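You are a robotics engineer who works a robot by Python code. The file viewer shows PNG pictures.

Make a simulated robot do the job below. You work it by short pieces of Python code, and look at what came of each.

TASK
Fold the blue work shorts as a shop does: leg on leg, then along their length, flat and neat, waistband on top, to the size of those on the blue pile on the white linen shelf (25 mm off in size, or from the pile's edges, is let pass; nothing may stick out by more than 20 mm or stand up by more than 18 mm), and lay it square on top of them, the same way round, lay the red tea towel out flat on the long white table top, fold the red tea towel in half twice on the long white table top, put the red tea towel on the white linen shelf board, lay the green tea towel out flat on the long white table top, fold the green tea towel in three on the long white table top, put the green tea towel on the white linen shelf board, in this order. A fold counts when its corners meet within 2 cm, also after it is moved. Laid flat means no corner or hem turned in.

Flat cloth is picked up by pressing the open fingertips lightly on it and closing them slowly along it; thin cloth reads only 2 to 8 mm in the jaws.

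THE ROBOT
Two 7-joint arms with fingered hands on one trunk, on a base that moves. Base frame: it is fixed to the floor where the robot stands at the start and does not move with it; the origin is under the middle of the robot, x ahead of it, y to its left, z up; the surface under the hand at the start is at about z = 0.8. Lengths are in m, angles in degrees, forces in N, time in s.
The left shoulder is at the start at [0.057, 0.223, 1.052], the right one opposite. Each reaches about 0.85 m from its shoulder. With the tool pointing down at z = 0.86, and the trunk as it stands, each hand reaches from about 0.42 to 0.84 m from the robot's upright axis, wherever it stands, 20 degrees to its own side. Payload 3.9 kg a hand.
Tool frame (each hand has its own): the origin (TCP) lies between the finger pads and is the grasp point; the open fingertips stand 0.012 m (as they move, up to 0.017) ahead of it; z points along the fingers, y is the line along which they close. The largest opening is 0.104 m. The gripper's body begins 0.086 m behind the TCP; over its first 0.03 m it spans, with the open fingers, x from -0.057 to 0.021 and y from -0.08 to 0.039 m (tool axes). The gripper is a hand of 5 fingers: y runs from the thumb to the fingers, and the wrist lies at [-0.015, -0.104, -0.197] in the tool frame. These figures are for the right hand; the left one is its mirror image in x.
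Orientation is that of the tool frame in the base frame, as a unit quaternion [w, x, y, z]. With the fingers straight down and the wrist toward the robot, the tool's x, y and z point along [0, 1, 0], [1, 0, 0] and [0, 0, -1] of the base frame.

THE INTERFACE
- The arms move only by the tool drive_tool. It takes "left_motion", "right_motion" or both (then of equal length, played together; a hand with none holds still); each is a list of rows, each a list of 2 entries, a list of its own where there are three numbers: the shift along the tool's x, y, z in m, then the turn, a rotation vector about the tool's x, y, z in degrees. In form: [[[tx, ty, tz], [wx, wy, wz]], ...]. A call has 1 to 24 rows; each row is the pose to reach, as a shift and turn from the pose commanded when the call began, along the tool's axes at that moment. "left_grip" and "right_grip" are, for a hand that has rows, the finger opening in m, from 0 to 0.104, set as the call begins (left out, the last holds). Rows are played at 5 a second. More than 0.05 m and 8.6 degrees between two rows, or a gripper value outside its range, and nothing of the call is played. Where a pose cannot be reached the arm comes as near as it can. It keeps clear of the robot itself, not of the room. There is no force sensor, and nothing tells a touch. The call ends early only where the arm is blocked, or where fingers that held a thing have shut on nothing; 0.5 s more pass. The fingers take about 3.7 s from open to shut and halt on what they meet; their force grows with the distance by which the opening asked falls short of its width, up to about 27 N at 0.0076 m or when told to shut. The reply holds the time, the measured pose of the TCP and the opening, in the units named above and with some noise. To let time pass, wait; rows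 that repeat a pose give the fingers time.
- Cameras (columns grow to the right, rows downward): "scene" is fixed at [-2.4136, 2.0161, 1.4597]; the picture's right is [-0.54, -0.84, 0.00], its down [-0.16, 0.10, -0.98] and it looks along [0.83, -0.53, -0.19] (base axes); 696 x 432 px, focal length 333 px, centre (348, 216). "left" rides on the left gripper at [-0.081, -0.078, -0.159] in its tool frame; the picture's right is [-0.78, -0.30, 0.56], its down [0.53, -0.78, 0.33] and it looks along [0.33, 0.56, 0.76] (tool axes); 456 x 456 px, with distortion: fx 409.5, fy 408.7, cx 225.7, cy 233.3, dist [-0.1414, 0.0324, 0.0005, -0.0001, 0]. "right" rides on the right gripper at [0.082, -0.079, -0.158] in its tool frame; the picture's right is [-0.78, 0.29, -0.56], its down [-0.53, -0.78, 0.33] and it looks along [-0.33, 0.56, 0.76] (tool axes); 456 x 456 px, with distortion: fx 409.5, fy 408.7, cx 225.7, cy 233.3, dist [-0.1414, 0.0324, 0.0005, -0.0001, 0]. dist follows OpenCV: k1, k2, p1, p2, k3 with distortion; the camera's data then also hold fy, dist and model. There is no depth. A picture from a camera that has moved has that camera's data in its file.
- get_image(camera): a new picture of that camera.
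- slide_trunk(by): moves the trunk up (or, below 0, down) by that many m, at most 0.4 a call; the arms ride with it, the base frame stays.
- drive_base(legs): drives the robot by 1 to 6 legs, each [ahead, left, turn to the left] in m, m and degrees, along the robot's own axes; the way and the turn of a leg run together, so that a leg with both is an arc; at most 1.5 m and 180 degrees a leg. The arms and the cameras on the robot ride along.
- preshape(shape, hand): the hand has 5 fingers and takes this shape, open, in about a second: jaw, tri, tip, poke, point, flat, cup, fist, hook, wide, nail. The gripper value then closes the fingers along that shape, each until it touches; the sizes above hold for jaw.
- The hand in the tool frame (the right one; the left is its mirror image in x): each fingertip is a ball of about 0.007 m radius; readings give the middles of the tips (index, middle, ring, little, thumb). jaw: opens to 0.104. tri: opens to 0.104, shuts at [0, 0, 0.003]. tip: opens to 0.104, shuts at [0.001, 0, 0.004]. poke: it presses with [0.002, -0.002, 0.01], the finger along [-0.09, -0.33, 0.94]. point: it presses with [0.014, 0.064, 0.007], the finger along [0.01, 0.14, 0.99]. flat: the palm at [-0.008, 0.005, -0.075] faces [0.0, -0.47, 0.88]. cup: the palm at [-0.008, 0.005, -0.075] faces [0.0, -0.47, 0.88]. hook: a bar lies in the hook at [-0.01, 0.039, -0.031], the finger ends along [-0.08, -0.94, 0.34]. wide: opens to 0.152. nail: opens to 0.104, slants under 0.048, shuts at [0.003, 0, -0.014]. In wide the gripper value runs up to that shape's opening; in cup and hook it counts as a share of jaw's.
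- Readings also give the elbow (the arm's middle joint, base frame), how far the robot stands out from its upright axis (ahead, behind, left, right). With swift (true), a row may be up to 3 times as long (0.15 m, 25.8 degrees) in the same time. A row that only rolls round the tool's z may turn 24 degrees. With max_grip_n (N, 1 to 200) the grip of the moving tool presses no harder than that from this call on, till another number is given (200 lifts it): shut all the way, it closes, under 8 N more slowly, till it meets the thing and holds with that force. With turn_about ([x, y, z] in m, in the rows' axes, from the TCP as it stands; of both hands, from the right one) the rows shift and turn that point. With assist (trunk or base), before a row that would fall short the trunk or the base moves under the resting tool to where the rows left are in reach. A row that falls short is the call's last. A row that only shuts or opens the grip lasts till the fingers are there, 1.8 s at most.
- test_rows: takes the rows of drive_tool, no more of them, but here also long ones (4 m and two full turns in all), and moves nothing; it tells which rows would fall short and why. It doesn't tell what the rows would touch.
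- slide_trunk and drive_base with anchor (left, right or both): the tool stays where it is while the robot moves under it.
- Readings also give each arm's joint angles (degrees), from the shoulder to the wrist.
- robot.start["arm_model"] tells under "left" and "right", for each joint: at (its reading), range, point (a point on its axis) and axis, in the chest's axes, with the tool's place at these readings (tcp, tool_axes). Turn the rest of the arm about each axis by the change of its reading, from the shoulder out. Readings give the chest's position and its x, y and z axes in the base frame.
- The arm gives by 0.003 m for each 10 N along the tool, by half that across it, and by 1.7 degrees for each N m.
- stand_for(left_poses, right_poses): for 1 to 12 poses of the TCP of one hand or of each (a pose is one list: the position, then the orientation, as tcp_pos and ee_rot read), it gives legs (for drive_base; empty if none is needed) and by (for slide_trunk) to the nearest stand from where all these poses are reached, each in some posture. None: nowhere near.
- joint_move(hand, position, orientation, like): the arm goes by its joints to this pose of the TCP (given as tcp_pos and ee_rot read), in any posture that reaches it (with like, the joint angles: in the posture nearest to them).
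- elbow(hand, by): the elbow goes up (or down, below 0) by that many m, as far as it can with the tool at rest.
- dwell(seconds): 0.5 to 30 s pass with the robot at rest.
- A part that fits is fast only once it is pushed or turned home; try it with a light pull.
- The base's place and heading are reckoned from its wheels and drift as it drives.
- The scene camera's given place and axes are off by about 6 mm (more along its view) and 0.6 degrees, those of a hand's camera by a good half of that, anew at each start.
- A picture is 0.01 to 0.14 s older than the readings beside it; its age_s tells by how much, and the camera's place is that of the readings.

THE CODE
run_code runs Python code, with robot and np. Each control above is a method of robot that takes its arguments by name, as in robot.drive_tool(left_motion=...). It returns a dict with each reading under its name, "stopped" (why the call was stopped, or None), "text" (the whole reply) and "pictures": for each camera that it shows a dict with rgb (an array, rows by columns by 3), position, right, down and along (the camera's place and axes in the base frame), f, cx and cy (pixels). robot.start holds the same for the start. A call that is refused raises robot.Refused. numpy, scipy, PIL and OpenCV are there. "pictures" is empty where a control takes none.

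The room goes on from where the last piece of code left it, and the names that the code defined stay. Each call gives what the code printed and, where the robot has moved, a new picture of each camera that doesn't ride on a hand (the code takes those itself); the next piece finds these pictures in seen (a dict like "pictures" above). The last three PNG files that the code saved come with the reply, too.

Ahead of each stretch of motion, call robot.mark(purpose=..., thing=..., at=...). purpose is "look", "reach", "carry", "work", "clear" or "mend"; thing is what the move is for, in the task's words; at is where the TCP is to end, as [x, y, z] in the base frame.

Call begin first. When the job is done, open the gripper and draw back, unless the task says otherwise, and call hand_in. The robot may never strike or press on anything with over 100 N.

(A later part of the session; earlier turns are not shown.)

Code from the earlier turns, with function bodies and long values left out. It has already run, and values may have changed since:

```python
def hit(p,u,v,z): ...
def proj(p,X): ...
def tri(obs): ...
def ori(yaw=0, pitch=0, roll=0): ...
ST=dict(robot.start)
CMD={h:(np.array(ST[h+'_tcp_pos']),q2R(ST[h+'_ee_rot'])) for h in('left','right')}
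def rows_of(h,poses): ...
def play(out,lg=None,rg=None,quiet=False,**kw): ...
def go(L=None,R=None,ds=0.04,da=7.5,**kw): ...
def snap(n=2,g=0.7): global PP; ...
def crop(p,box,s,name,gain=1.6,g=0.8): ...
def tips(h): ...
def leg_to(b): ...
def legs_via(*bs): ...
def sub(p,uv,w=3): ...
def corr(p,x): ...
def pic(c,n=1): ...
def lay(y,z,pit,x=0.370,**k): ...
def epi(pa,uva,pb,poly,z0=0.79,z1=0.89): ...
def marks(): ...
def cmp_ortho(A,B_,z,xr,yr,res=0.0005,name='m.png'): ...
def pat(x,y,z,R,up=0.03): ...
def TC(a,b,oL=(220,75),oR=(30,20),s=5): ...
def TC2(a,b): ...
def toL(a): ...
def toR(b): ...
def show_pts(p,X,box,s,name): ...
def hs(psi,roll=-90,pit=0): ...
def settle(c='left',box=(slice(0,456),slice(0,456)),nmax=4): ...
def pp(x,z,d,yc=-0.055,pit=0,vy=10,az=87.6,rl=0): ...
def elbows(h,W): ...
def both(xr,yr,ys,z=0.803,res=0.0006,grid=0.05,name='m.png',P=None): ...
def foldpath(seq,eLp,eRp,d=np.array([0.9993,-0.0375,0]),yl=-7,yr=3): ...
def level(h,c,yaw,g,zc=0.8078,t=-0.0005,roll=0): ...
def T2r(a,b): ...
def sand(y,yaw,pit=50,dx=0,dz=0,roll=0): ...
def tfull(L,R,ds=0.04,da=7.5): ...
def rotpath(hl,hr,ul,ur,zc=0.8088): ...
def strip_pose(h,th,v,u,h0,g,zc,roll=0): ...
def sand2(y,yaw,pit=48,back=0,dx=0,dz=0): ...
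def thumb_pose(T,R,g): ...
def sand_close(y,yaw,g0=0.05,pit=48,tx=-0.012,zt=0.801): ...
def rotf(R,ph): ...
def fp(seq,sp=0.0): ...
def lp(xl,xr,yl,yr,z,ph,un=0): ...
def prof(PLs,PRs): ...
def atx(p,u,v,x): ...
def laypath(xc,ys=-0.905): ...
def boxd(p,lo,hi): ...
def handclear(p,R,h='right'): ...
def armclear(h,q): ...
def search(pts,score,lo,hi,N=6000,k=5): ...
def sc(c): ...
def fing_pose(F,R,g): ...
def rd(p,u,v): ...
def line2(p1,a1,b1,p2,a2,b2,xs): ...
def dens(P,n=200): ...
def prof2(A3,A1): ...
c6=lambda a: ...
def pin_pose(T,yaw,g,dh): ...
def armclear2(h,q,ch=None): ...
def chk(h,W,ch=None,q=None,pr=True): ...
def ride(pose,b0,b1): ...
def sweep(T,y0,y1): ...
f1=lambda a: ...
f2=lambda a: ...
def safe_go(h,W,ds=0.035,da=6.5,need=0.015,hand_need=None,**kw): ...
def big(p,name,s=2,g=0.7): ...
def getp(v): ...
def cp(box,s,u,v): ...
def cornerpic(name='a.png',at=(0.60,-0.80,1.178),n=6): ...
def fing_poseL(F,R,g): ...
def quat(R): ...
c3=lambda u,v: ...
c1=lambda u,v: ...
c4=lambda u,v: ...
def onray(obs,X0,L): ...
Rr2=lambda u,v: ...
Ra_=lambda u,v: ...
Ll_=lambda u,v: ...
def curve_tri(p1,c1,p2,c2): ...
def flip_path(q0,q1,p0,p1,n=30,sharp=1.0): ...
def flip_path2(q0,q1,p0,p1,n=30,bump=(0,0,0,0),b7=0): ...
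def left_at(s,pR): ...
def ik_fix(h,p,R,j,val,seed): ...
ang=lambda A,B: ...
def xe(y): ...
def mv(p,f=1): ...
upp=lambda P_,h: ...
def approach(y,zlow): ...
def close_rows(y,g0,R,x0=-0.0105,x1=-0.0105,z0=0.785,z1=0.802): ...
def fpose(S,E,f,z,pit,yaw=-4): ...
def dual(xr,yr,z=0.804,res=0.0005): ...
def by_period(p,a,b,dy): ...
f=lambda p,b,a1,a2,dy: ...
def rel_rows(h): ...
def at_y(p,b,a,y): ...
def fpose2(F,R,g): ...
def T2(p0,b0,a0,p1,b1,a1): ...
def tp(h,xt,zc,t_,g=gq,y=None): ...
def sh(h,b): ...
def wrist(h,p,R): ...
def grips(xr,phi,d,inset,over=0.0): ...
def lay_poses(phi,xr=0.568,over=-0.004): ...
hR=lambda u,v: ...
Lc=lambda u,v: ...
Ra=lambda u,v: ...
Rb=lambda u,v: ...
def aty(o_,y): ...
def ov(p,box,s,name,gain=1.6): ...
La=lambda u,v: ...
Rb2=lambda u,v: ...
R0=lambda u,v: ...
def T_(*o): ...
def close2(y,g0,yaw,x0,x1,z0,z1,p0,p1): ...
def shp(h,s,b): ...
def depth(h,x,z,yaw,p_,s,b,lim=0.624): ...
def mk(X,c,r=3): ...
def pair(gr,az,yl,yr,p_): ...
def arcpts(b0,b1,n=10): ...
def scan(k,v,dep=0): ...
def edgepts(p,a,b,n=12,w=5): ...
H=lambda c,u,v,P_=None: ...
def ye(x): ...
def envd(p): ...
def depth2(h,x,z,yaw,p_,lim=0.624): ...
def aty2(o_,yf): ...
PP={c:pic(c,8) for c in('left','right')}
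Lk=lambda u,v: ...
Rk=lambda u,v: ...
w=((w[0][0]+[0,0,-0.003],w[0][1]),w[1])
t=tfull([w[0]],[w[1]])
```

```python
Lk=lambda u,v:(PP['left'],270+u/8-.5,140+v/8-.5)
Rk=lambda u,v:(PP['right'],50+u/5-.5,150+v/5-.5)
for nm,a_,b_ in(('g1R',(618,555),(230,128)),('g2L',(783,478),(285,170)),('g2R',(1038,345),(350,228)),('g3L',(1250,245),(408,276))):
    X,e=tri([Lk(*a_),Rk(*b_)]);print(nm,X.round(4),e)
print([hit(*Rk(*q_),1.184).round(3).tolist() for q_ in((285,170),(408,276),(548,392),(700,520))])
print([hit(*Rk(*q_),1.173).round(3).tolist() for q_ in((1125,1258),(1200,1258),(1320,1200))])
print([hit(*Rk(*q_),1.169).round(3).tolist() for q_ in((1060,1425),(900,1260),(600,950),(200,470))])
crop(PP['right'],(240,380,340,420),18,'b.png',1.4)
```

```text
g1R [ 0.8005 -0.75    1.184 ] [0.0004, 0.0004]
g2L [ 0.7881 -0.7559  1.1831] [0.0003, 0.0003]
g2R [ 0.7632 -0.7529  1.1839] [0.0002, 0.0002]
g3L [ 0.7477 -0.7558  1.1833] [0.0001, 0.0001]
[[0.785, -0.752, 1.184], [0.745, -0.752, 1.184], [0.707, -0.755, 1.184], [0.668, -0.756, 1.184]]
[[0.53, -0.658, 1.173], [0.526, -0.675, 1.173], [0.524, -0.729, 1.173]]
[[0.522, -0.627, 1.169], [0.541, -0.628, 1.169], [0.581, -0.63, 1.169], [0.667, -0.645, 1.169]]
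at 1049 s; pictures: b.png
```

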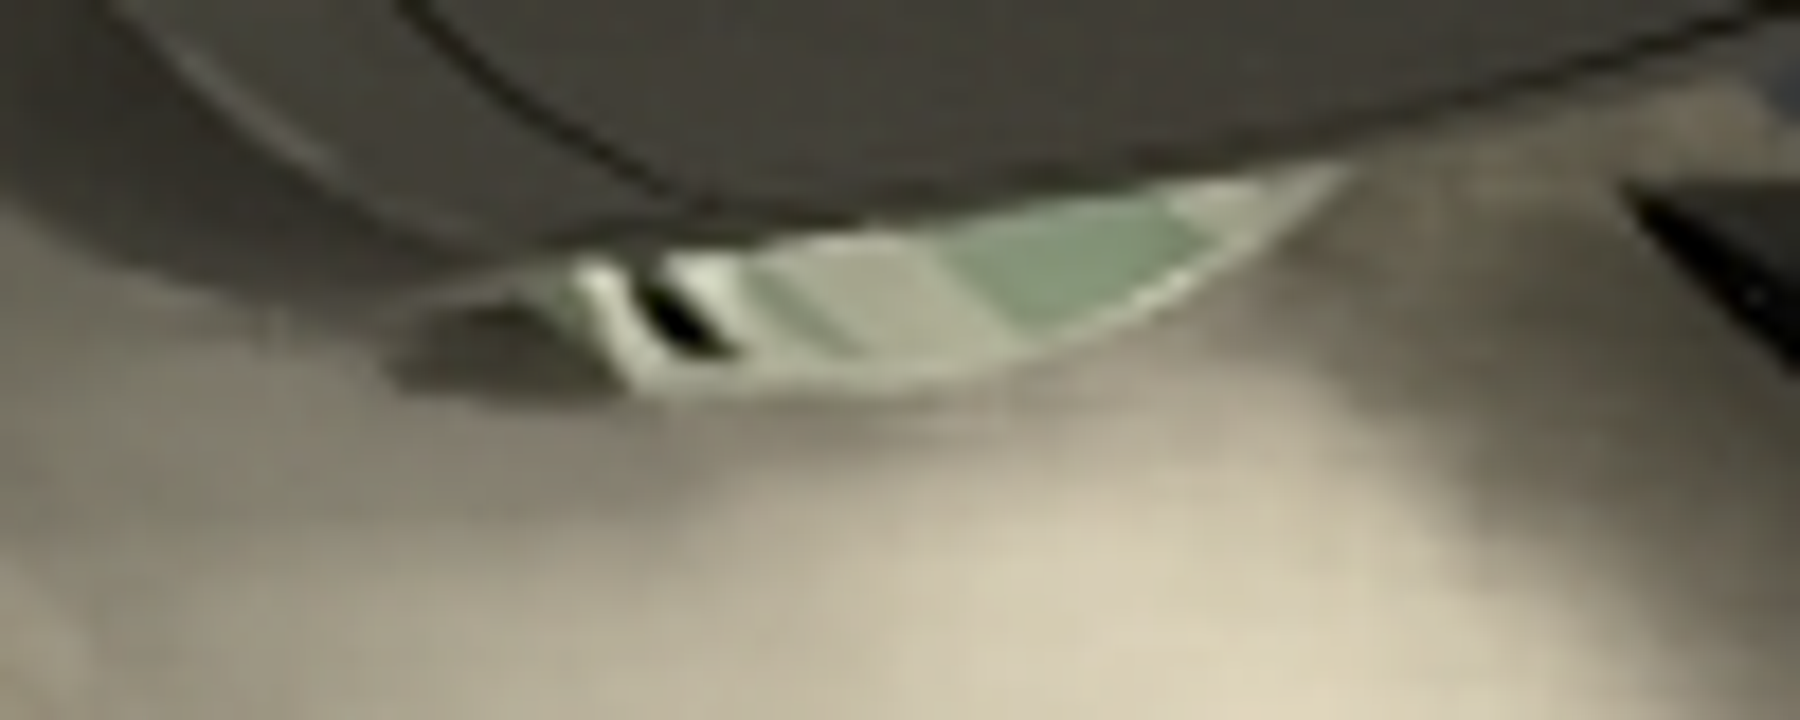

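```python
def far():
    global PP
    PP={c:pic(c,6) for c in('left','right')}
l0,r0=CMD['left'][0],CMD['right'][0]
L=[(l0+[0,-0.002,-0.003],ori(-57,52,0)),(l0+[0,-0.013,-0.003],ori(-57,52,0))]
R=[(r0+[0,-0.002,-0.002],ori(-44,52,0)),(r0+[0,-0.013,-0.002],ori(-44,52,0))]
go(L,R,0.003,3);print(ST['right_elbow'],tips('left')[4],tips('right')[4])
snap(6)
crop(PP['left'],(270,140,456,330),8,'a.png',1.4)
crop(PP['right'],(50,150,340,440),5,'b.png',1.4)
for X in([0.8005,-0.75,1.184],[0.7881,-0.7559,1.1831],[0.7632,-0.7529,1.1839],[0.7477,-0.7558,1.1833]):
    for dy in(0,-0.013):
        X_=np.array(X)+[0,dy,0];print(dy,((proj(PP['left'],X_)[0]+.5-[270,140])*8).round(),((proj(PP['right'],X_)[0]+.5-[50,150])*5).round())
```

```text
t 1050.4 stop None base [0.0428, -0.207, -62.3] chest [0.0402, -0.1976, 1.1517] trunk [-0.268, 0.124]
  left [ 0.8122 -0.6582  1.1893] err [0.0002 0.001  0.0018] 0.3 gap 0.0 q [90.0, 52.1, -66.2, 59.9, 45.3, -20.8, 30.0]
  right [ 0.5766 -0.6476  1.1919] err [-0.0004  0.0009  0.0004] 0.3 gap 0.0 q [105.8, -18.2, -91.6, 54.9, 15.4, -54.8, 86.8]
[0.103, -0.543, 1.215] [ 0.8113 -0.6554  1.1806] [ 0.5741 -0.6447  1.1803]
0 [546. 634.] [166. 135.]
-0.013 [623. 558.] [210. 158.]
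0 [712. 545.] [220. 179.]
-0.013 [785. 470.] [263. 201.]
0 [967. 410.] [289. 234.]
-0.013 [1036.  334.] [332. 255.]
0 [1183.  299.] [347. 283.]
-0.013 [1244.  225.] [390. 303.]
at 1051 s; pictures: scene, h.png, a.png, b.png
```

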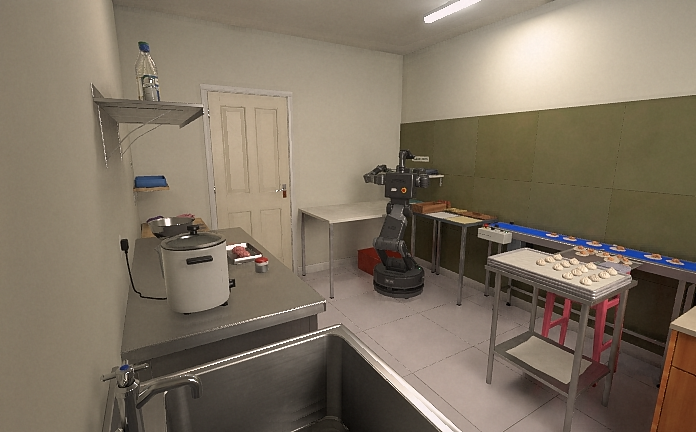

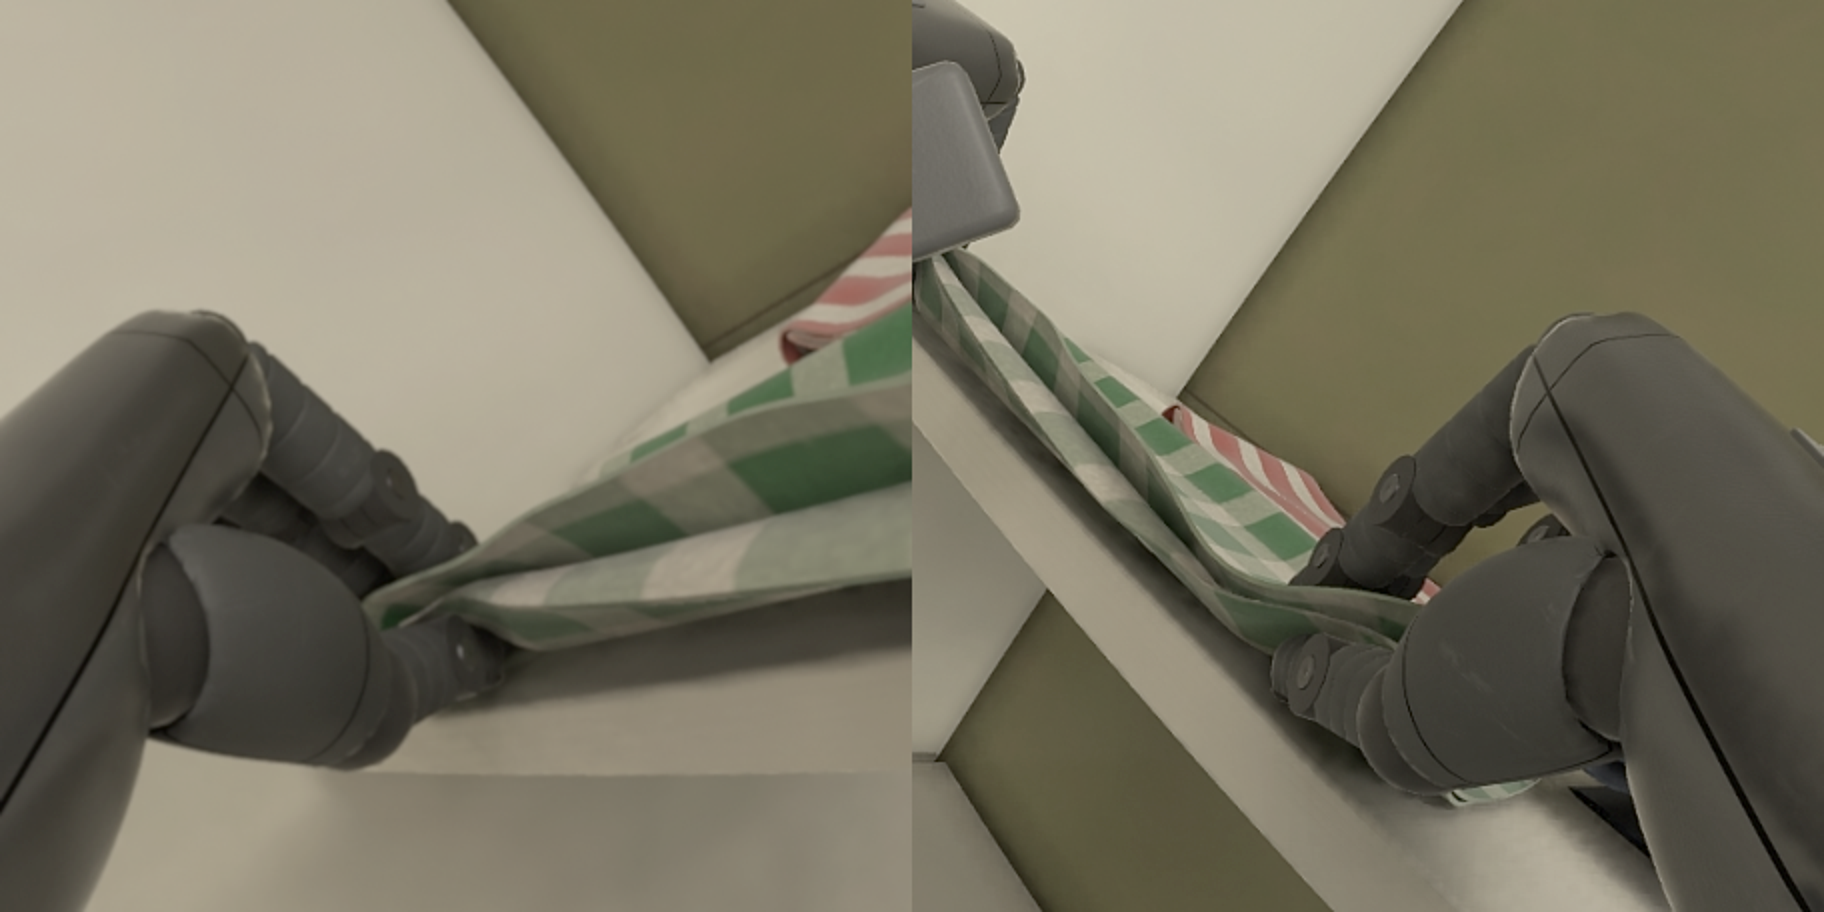

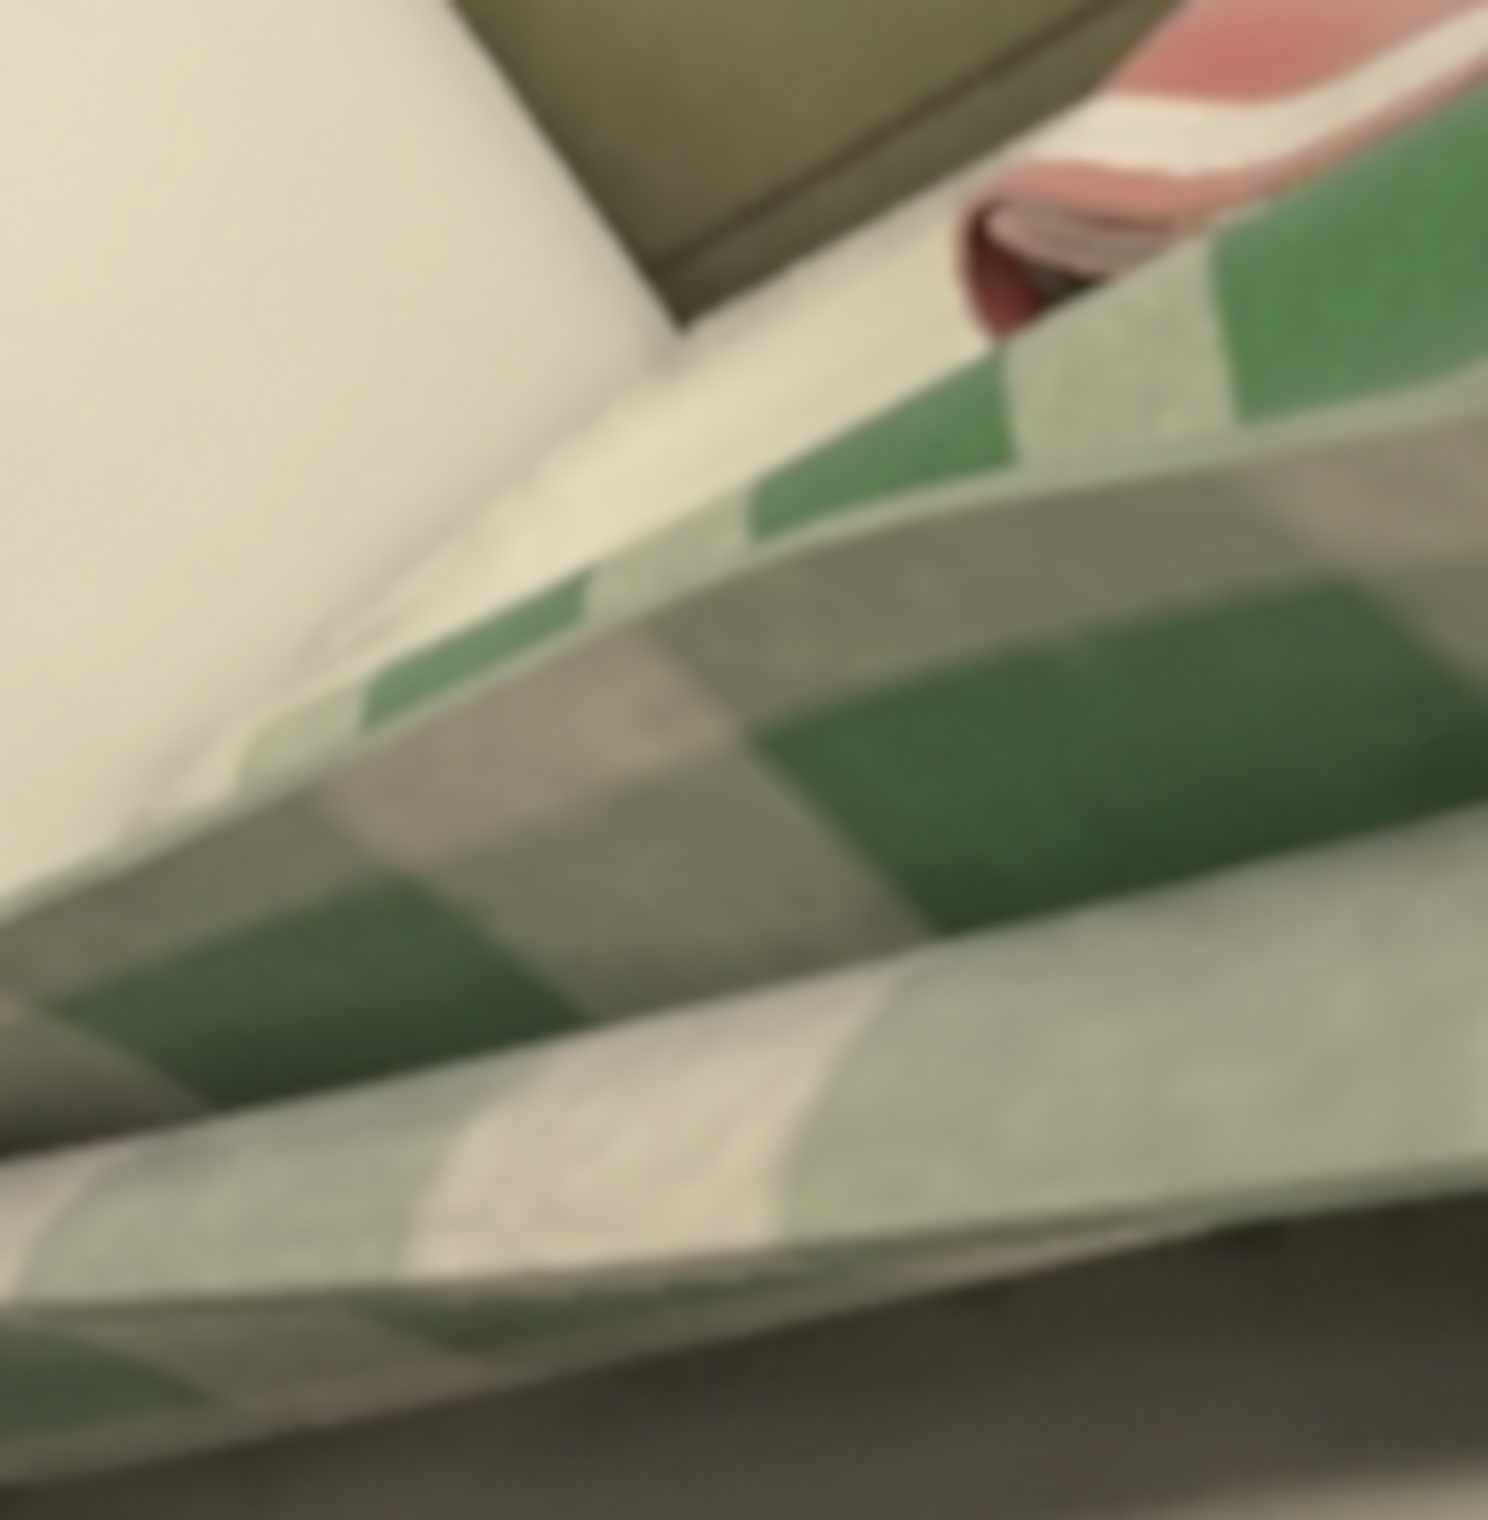

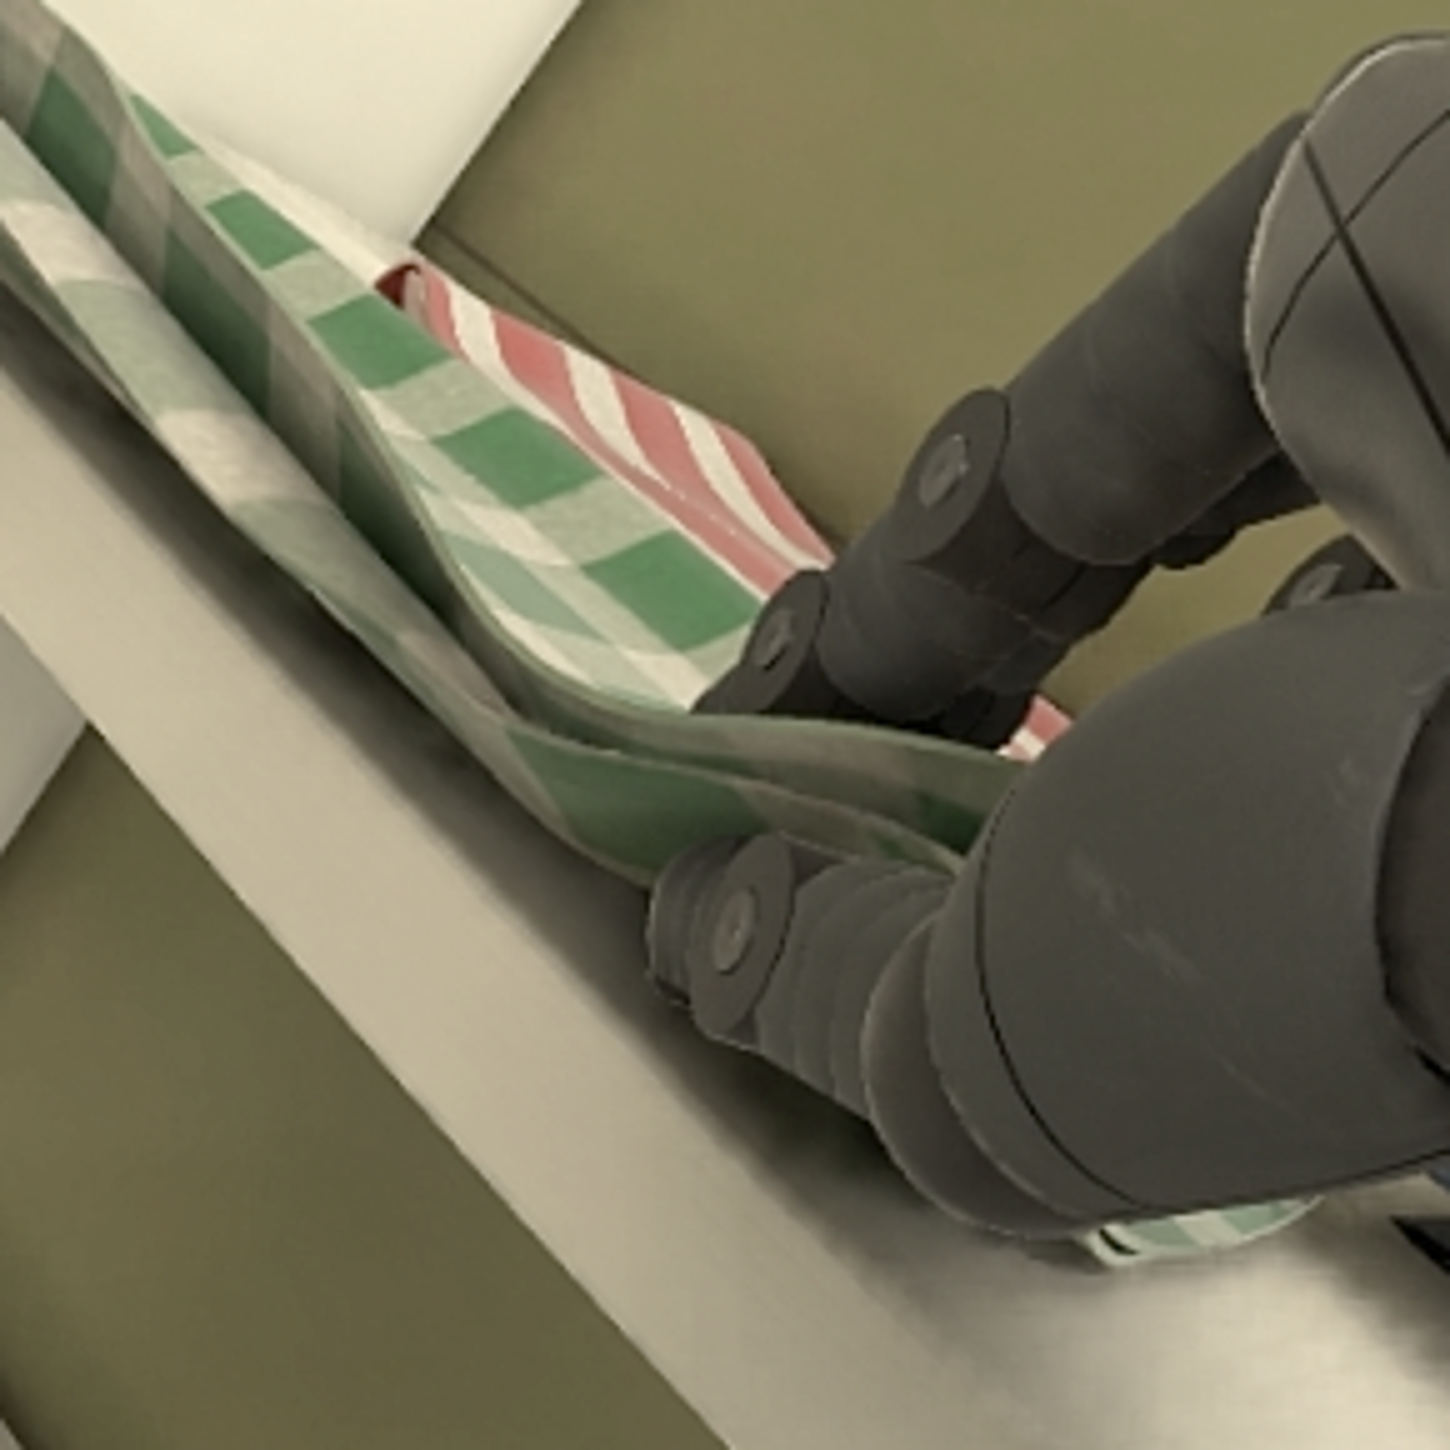

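```python
l0,r0=CMD['left'][0],CMD['right'][0]
L=[(l0+[0,-0.024,0.0],ori(-57,53,0)),(l0+[0,-0.020,0.0],ori(-57,53,0))]
R=[(r0+[0.0005,-0.016,0.0],ori(-44,53,0)),(r0+[0.0005,-0.012,0.0],ori(-44,53,0))]
print(tfull(L,R));chk('right',R)
go(L,R,0.003,3);print(ST['right_elbow'],tips('left')[4],tips('right')[4])
snap(6)
crop(PP['left'],(270,140,456,330),8,'a.png',1.4)
crop(PP['right'],(50,150,340,440),5,'b.png',1.4)
for X in([0.7881,-0.7559,1.1831],[0.7477,-0.7558,1.1833],[0.668,-0.756,1.184]):
    for dy in(-0.008,-0.028):
        X_=np.array(X)+[0,dy,0];print(dy,((proj(PP['left'],X_)[0]+.5-[270,140])*8).round(),((proj(PP['right'],X_)[0]+.5-[50,150])*5).round())
```

```text
every row is in reach
[ 0.577 -0.664  1.192] [105. -18. -92.  52.  14. -52.  87.] 0.0 elbow [ 0.106 -0.544  1.211] arm 0.018 hand -0.011
[ 0.577 -0.66   1.192] [105. -18. -92.  53.  14. -53.  87.] 0.0 elbow [ 0.106 -0.544  1.211] arm 0.018 hand -0.011
t 1053.1 stop None base [0.0428, -0.207, -62.3] chest [0.0402, -0.1978, 1.1517] trunk [-0.268, 0.124]
  left [ 0.8118 -0.6787  1.1891] err [-0.0002  0.0005  0.0016] 0.3 gap 0.0 q [90.0, 48.3, -65.4, 55.2, 43.7, -18.9, 29.7]
  right [ 0.5776 -0.6594  1.1923] err [0.0001 0.0011 0.0008] 0.2 gap 0.0 q [105.1, -17.9, -91.5, 53.3, 13.8, -52.9, 87.2]
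[0.103, -0.545, 1.212] [ 0.8109 -0.6761  1.1804] [ 0.5752 -0.6566  1.1806]
-0.008 [644. 639.] [197. 192.]
-0.028 [764. 520.] [264. 226.]
-0.008 [1124.  391.] [326. 295.]
-0.028 [1227.  273.] [391. 327.]
-0.008 [2535. -360.] [634. 536.]
-0.028 [2541. -447.] [691. 559.]
at 1053 s; pictures: scene, h.png, a.png, b.png
```

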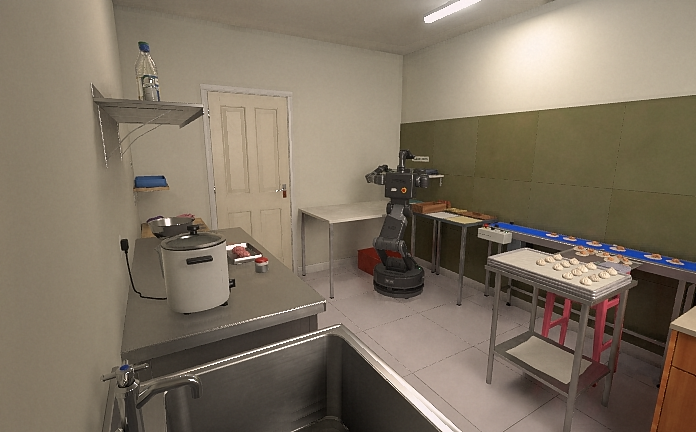

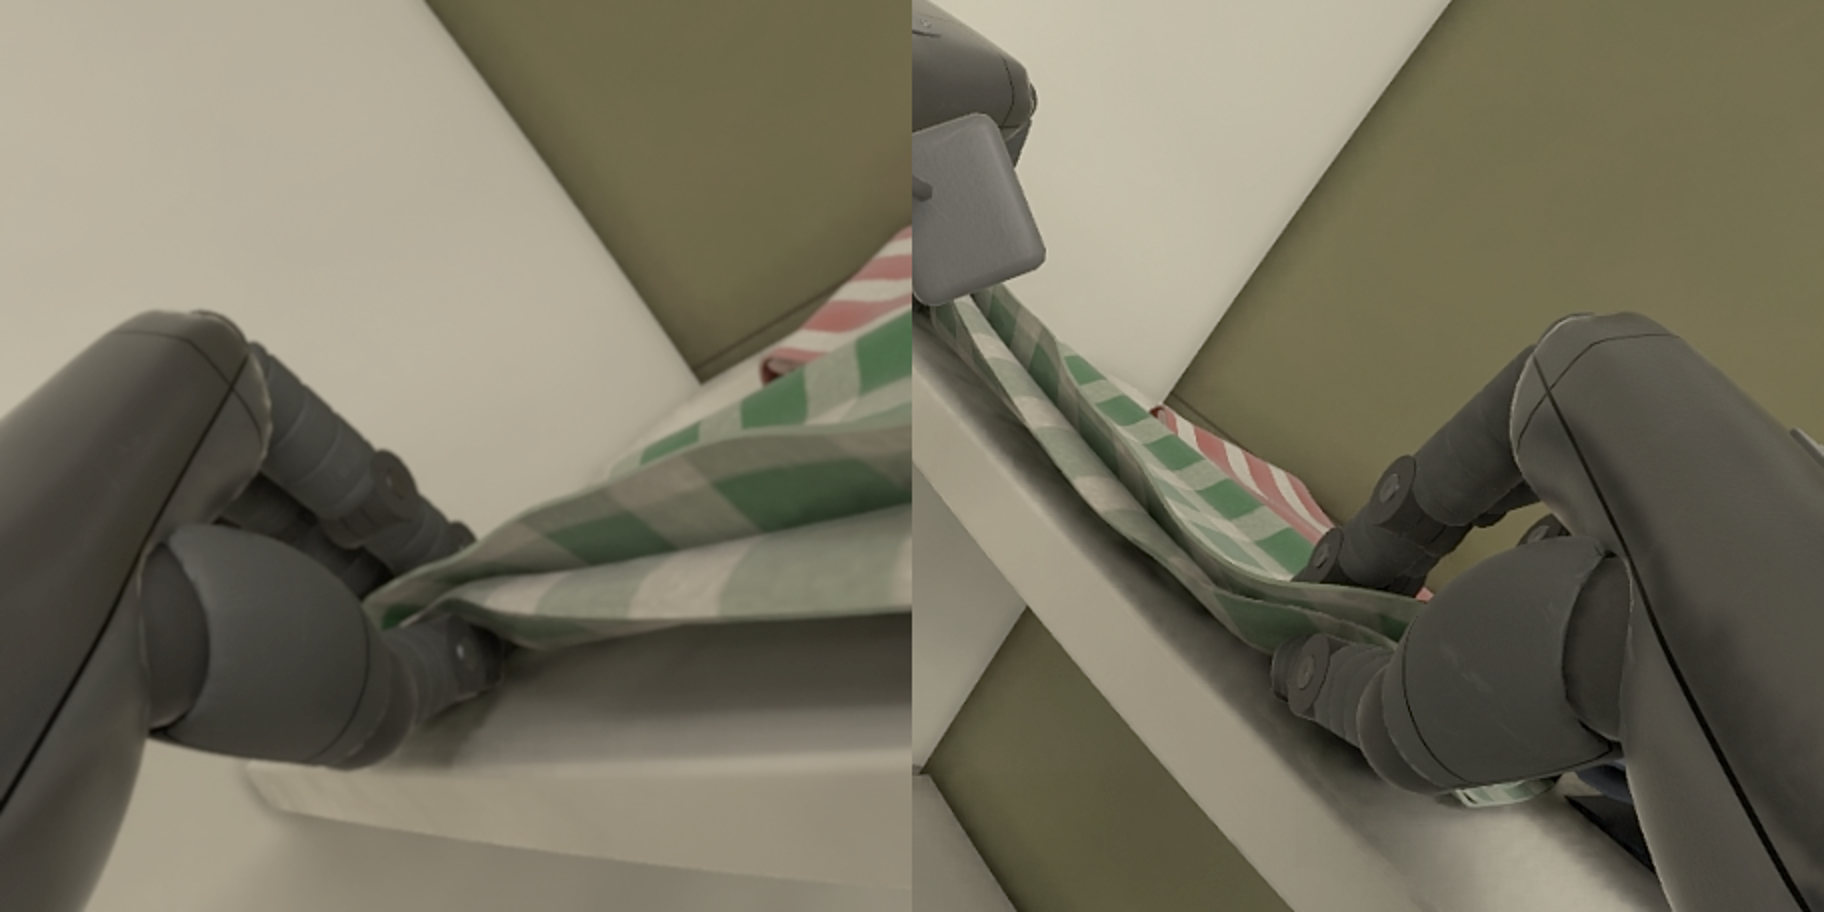

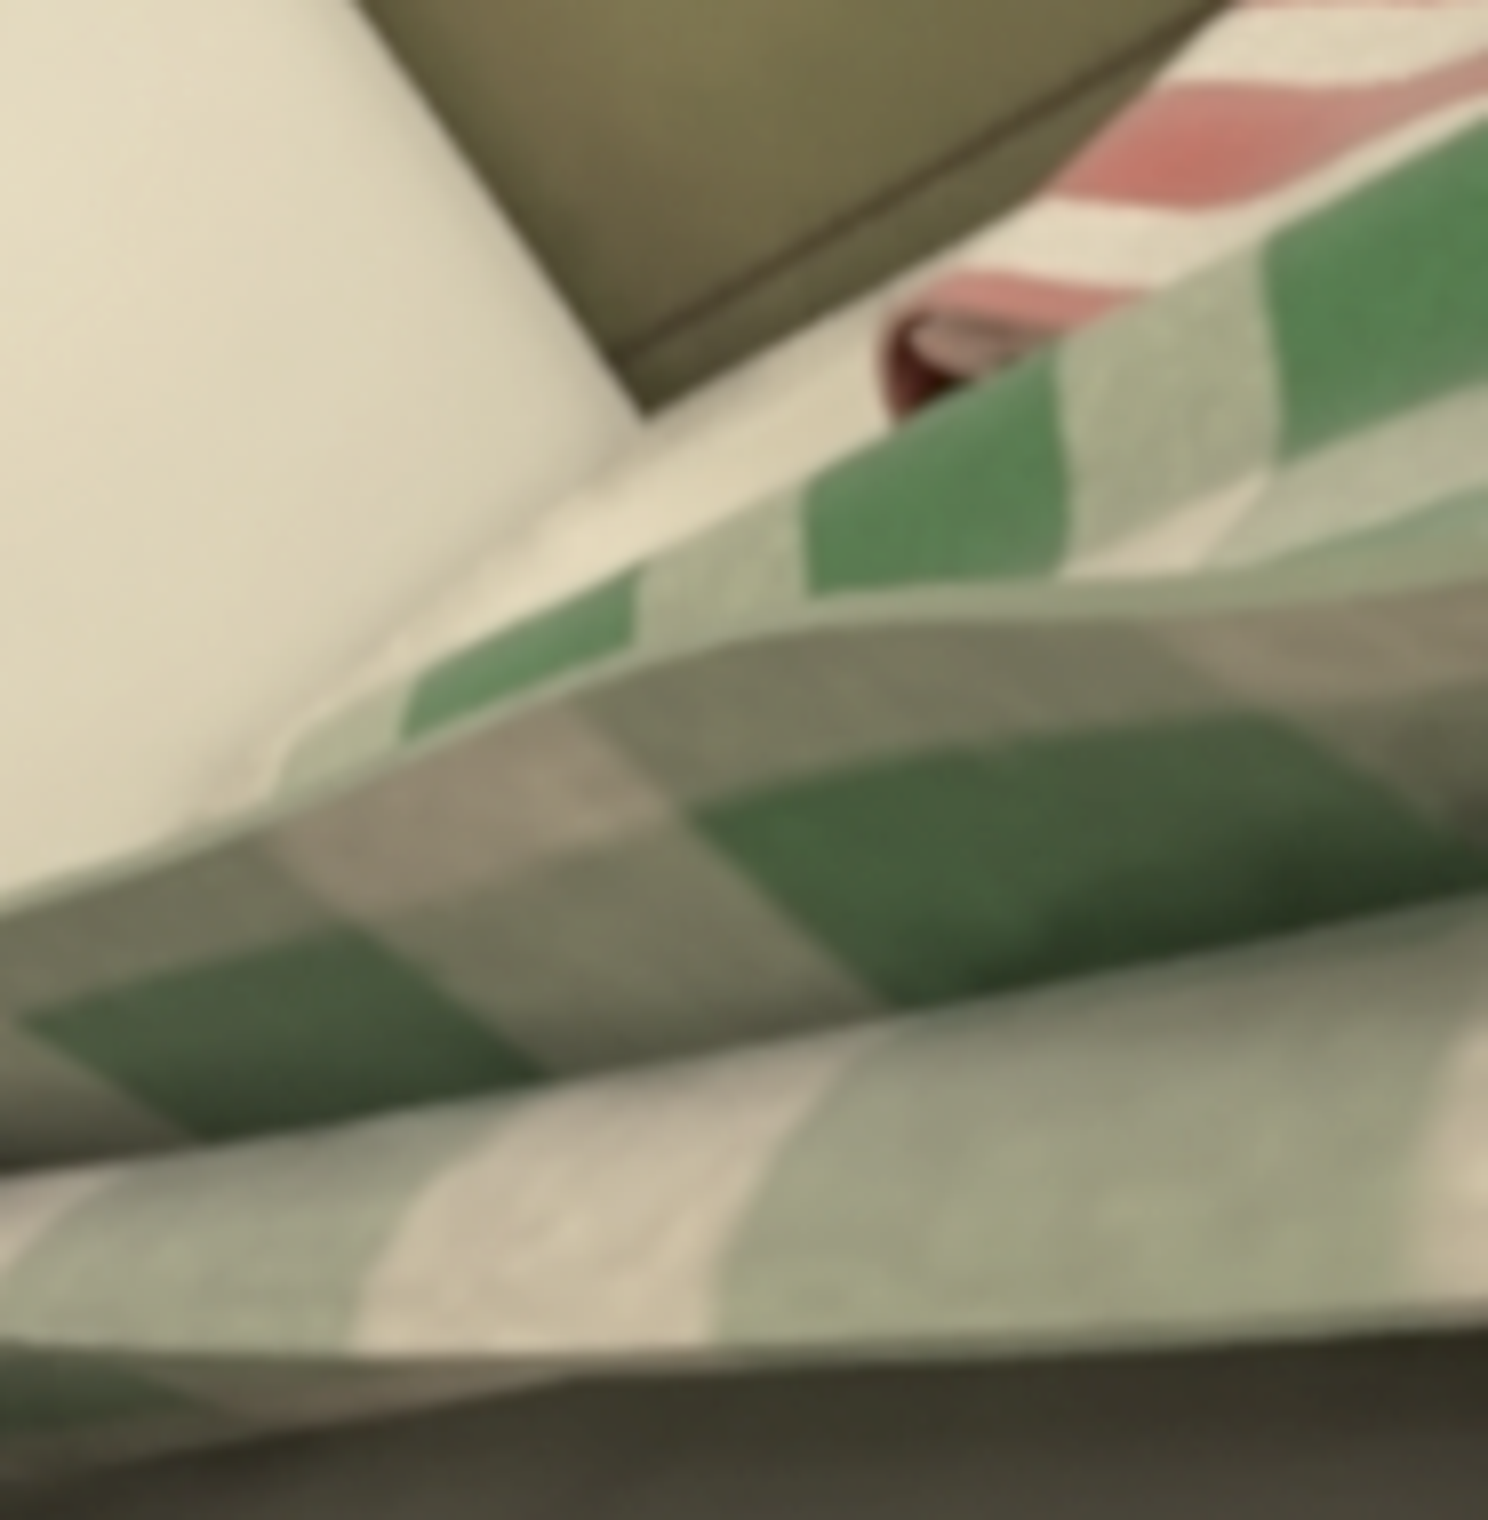

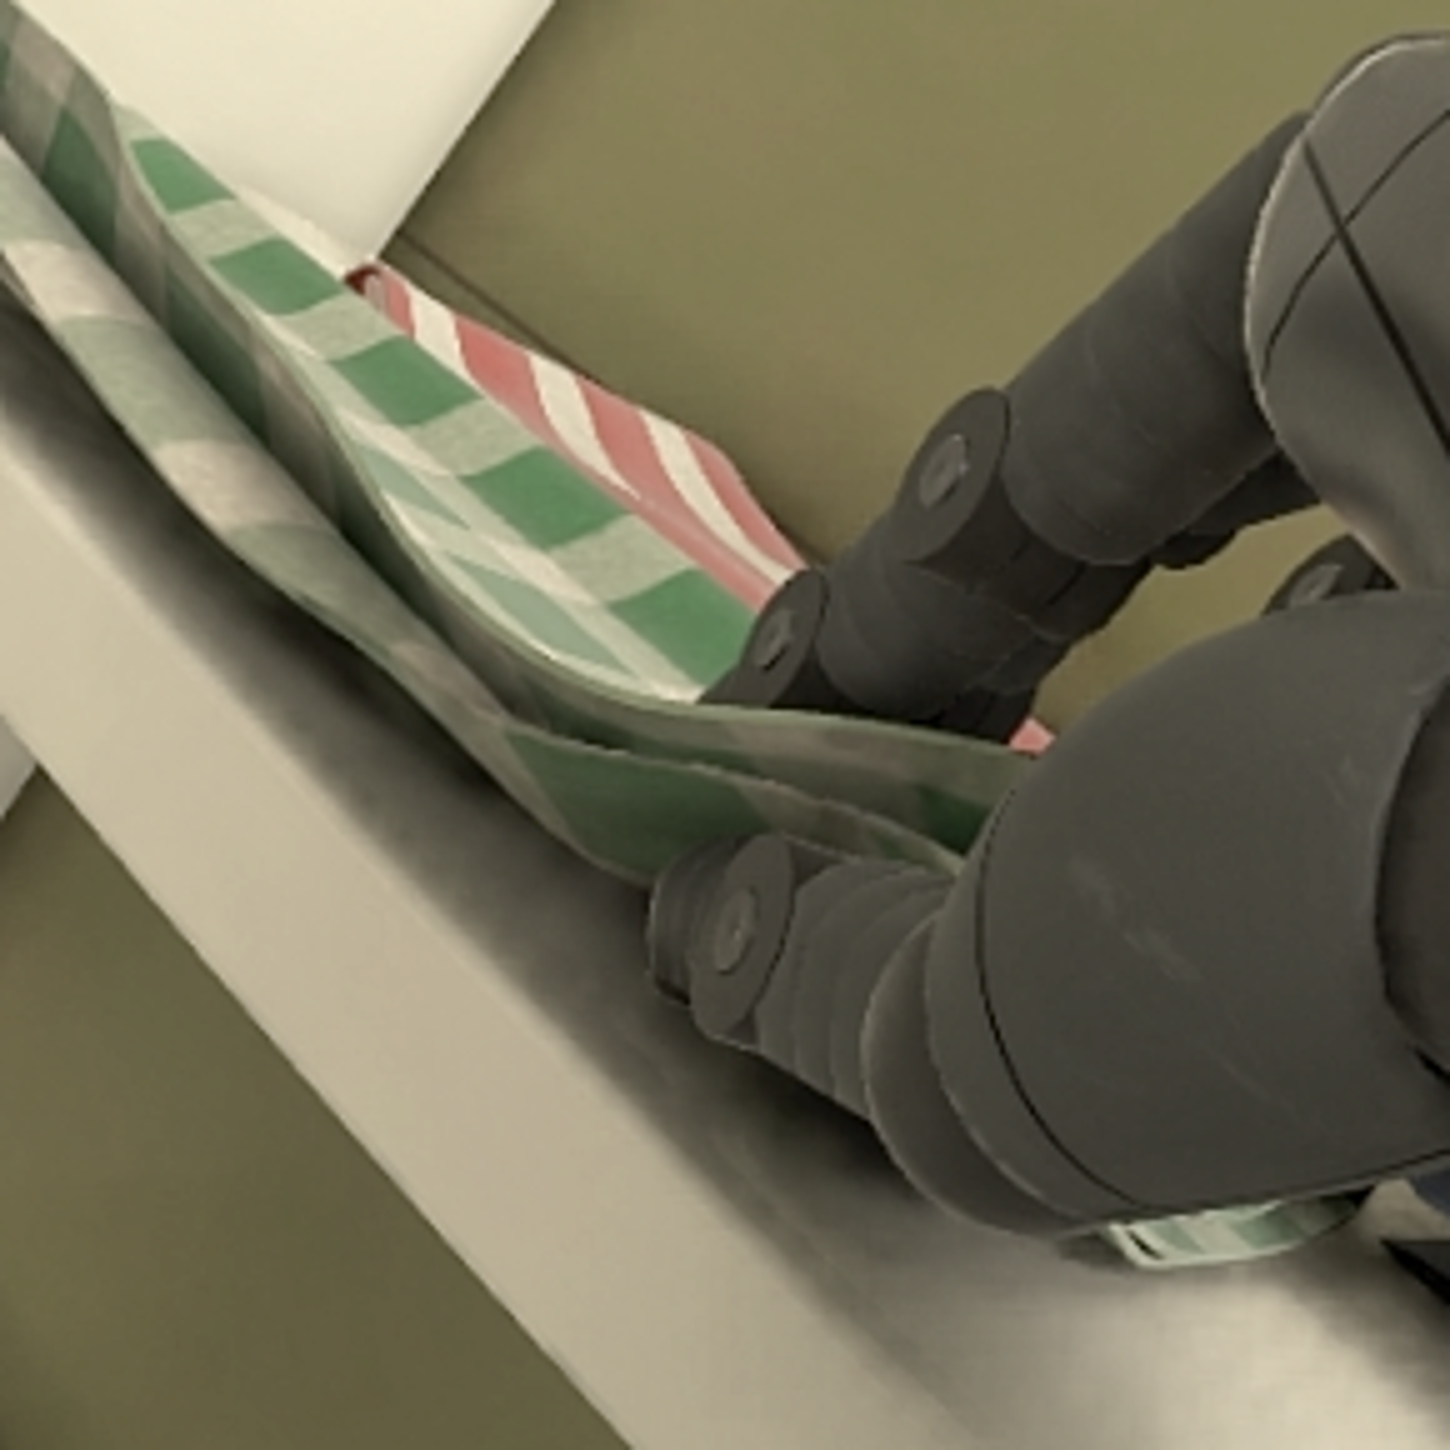

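```python
def rel(h,yaw,dx,dy):
    p0,R0_=CMD[h];T0=p0+R0_@np.array([0,-0.008,0.003]);rows=[]
    for i in range(1,14):
        g=min(0.0056*i,0.052);f=np.clip((i-3)/10,0,1)
        rows.append(thumb_pose(T0+[dx*f,dy*f,0.0005],R0_,g))
    return rows
rl=rel('left',-57,-0.008,0.046);rr=rel('right',-44,-0.008,0.038)
t=robot.test_rows(left_motion=rows_of('left',rl),right_motion=rows_of('right',rr))['text'][:100];print(t);chk('right',rr[3::3])
if t.startswith('every'):
    robot.mark(purpose='clear',thing='green tea towel',at=rl[-1][0].tolist())
    r=play({'left':rl,'right':rr},lg=0.052,rg=0.052)
    print(tips('left')[4],tips('right')[4]);snap(6)
```

```text
every row is in reach
left fingertips at the last pose, as now bent (base frame): [[0.809, -0.653, 1
[ 0.582 -0.661  1.201] [106. -19. -91.  50.  15. -51.  86.] 0.0 elbow [ 0.109 -0.539  1.216] arm 0.023 hand -0.001
[ 0.583 -0.653  1.208] [107. -20. -91.  50.  16. -52.  85.] 0.0 elbow [ 0.113 -0.534  1.221] arm 0.029 hand 0.005
[ 0.583 -0.645  1.213] [107. -20. -91.  51.  17. -53.  85.] 0.0 elbow [ 0.113 -0.534  1.221] arm 0.029 hand 0.01
[ 0.581 -0.633  1.213] [108. -20. -91.  53.  17. -56.  86.] 0.0 elbow [ 0.112 -0.533  1.226] arm 0.033 hand 0.01
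t 1056.6 stop None base [0.0428, -0.207, -62.3] chest [0.0402, -0.1968, 1.1545] trunk [-0.268, 0.124]
  left [ 0.8114 -0.6456  1.2108] err [-0.0011  0.0007  0.002 ] 0.3 gap 0.0525 q [90.6, 54.0, -65.1, 62.2, 46.1, -22.0, 29.2]
  right [ 0.5808 -0.6325  1.213 ] err [0.     0.0009 0.0002] 0.2 gap 0.0522 q [107.1, -19.8, -90.1, 54.1, 15.8, -55.9, 85.9]
[ 0.8013 -0.6304  1.1812] [ 0.5683 -0.62    1.1837]
at 1057 s; pictures: scene, h.png
```

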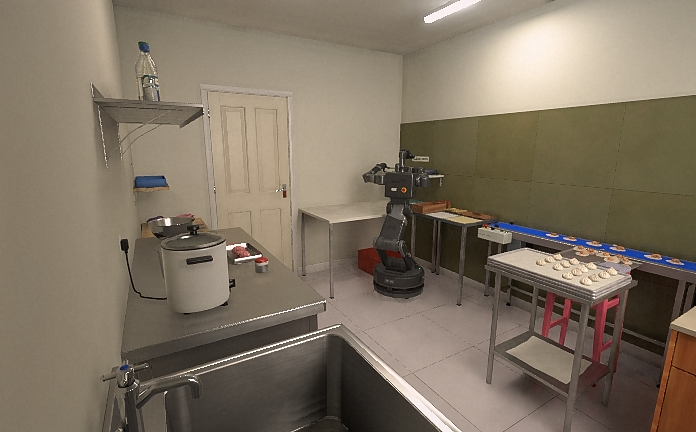

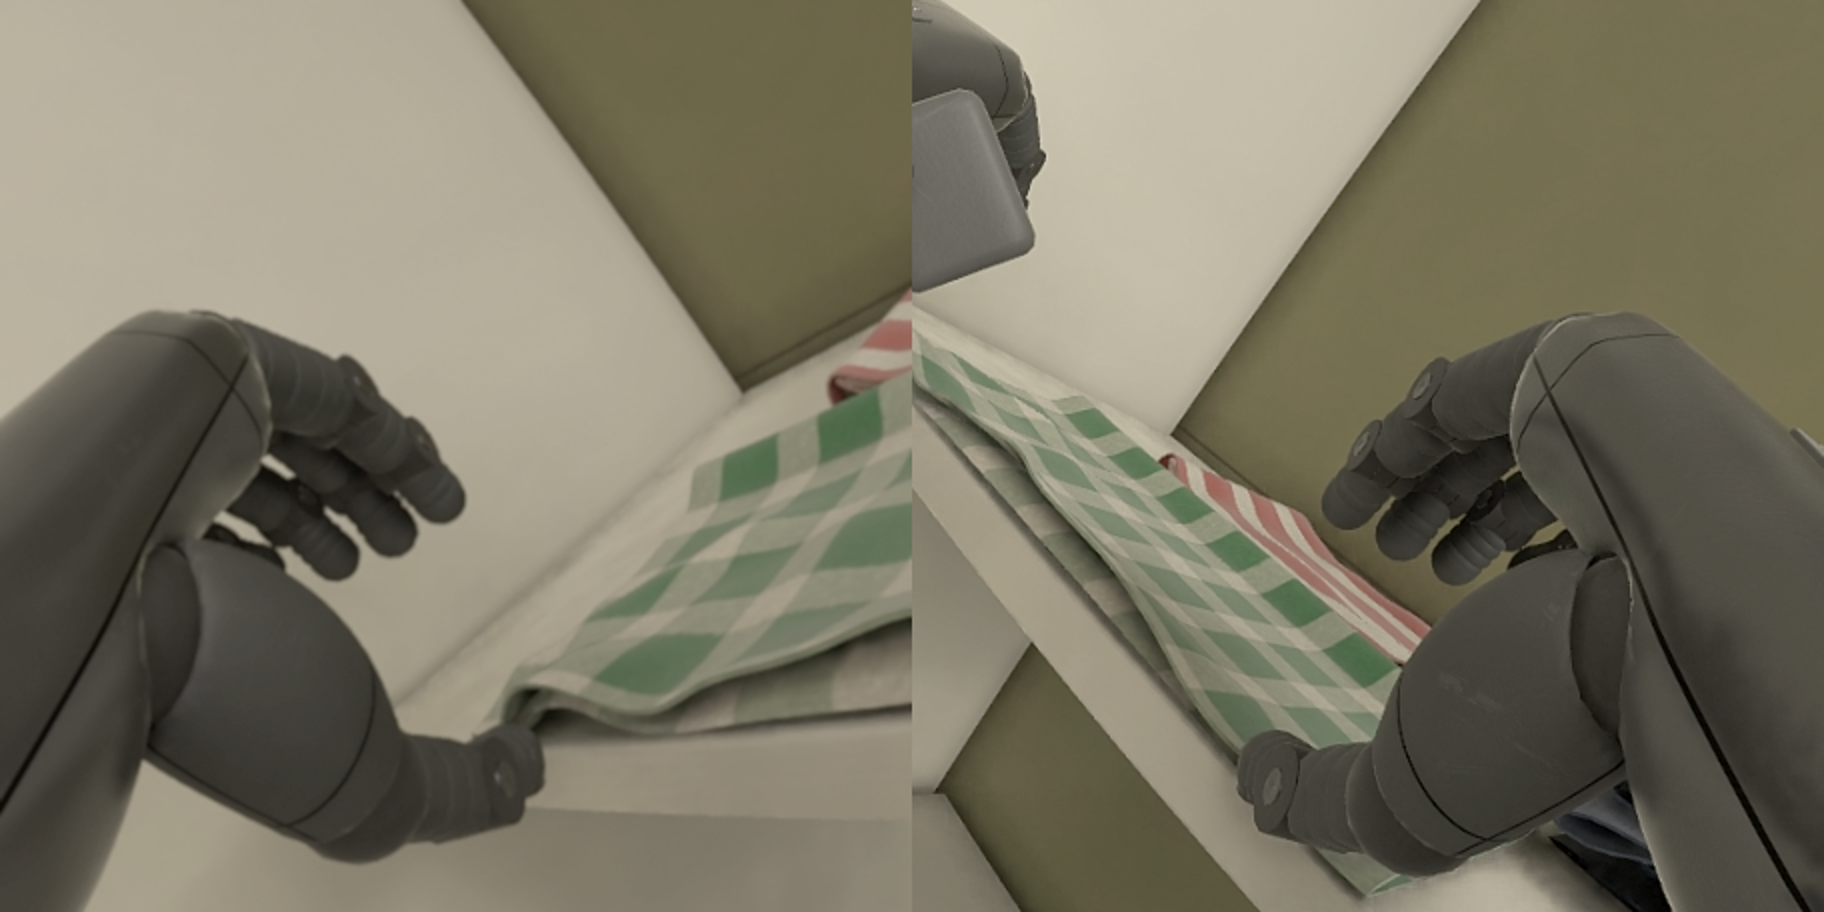

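```python
from matplotlib.path import Path as MP
```

```text
Traceback (most recent call last):
  File "code468", line 1, in <module>
    from matplotlib.path import Path as MP
ModuleNotFoundError: No module named 'matplotlib'
at 1057 s; pictures: none, as the robot has not moved
```

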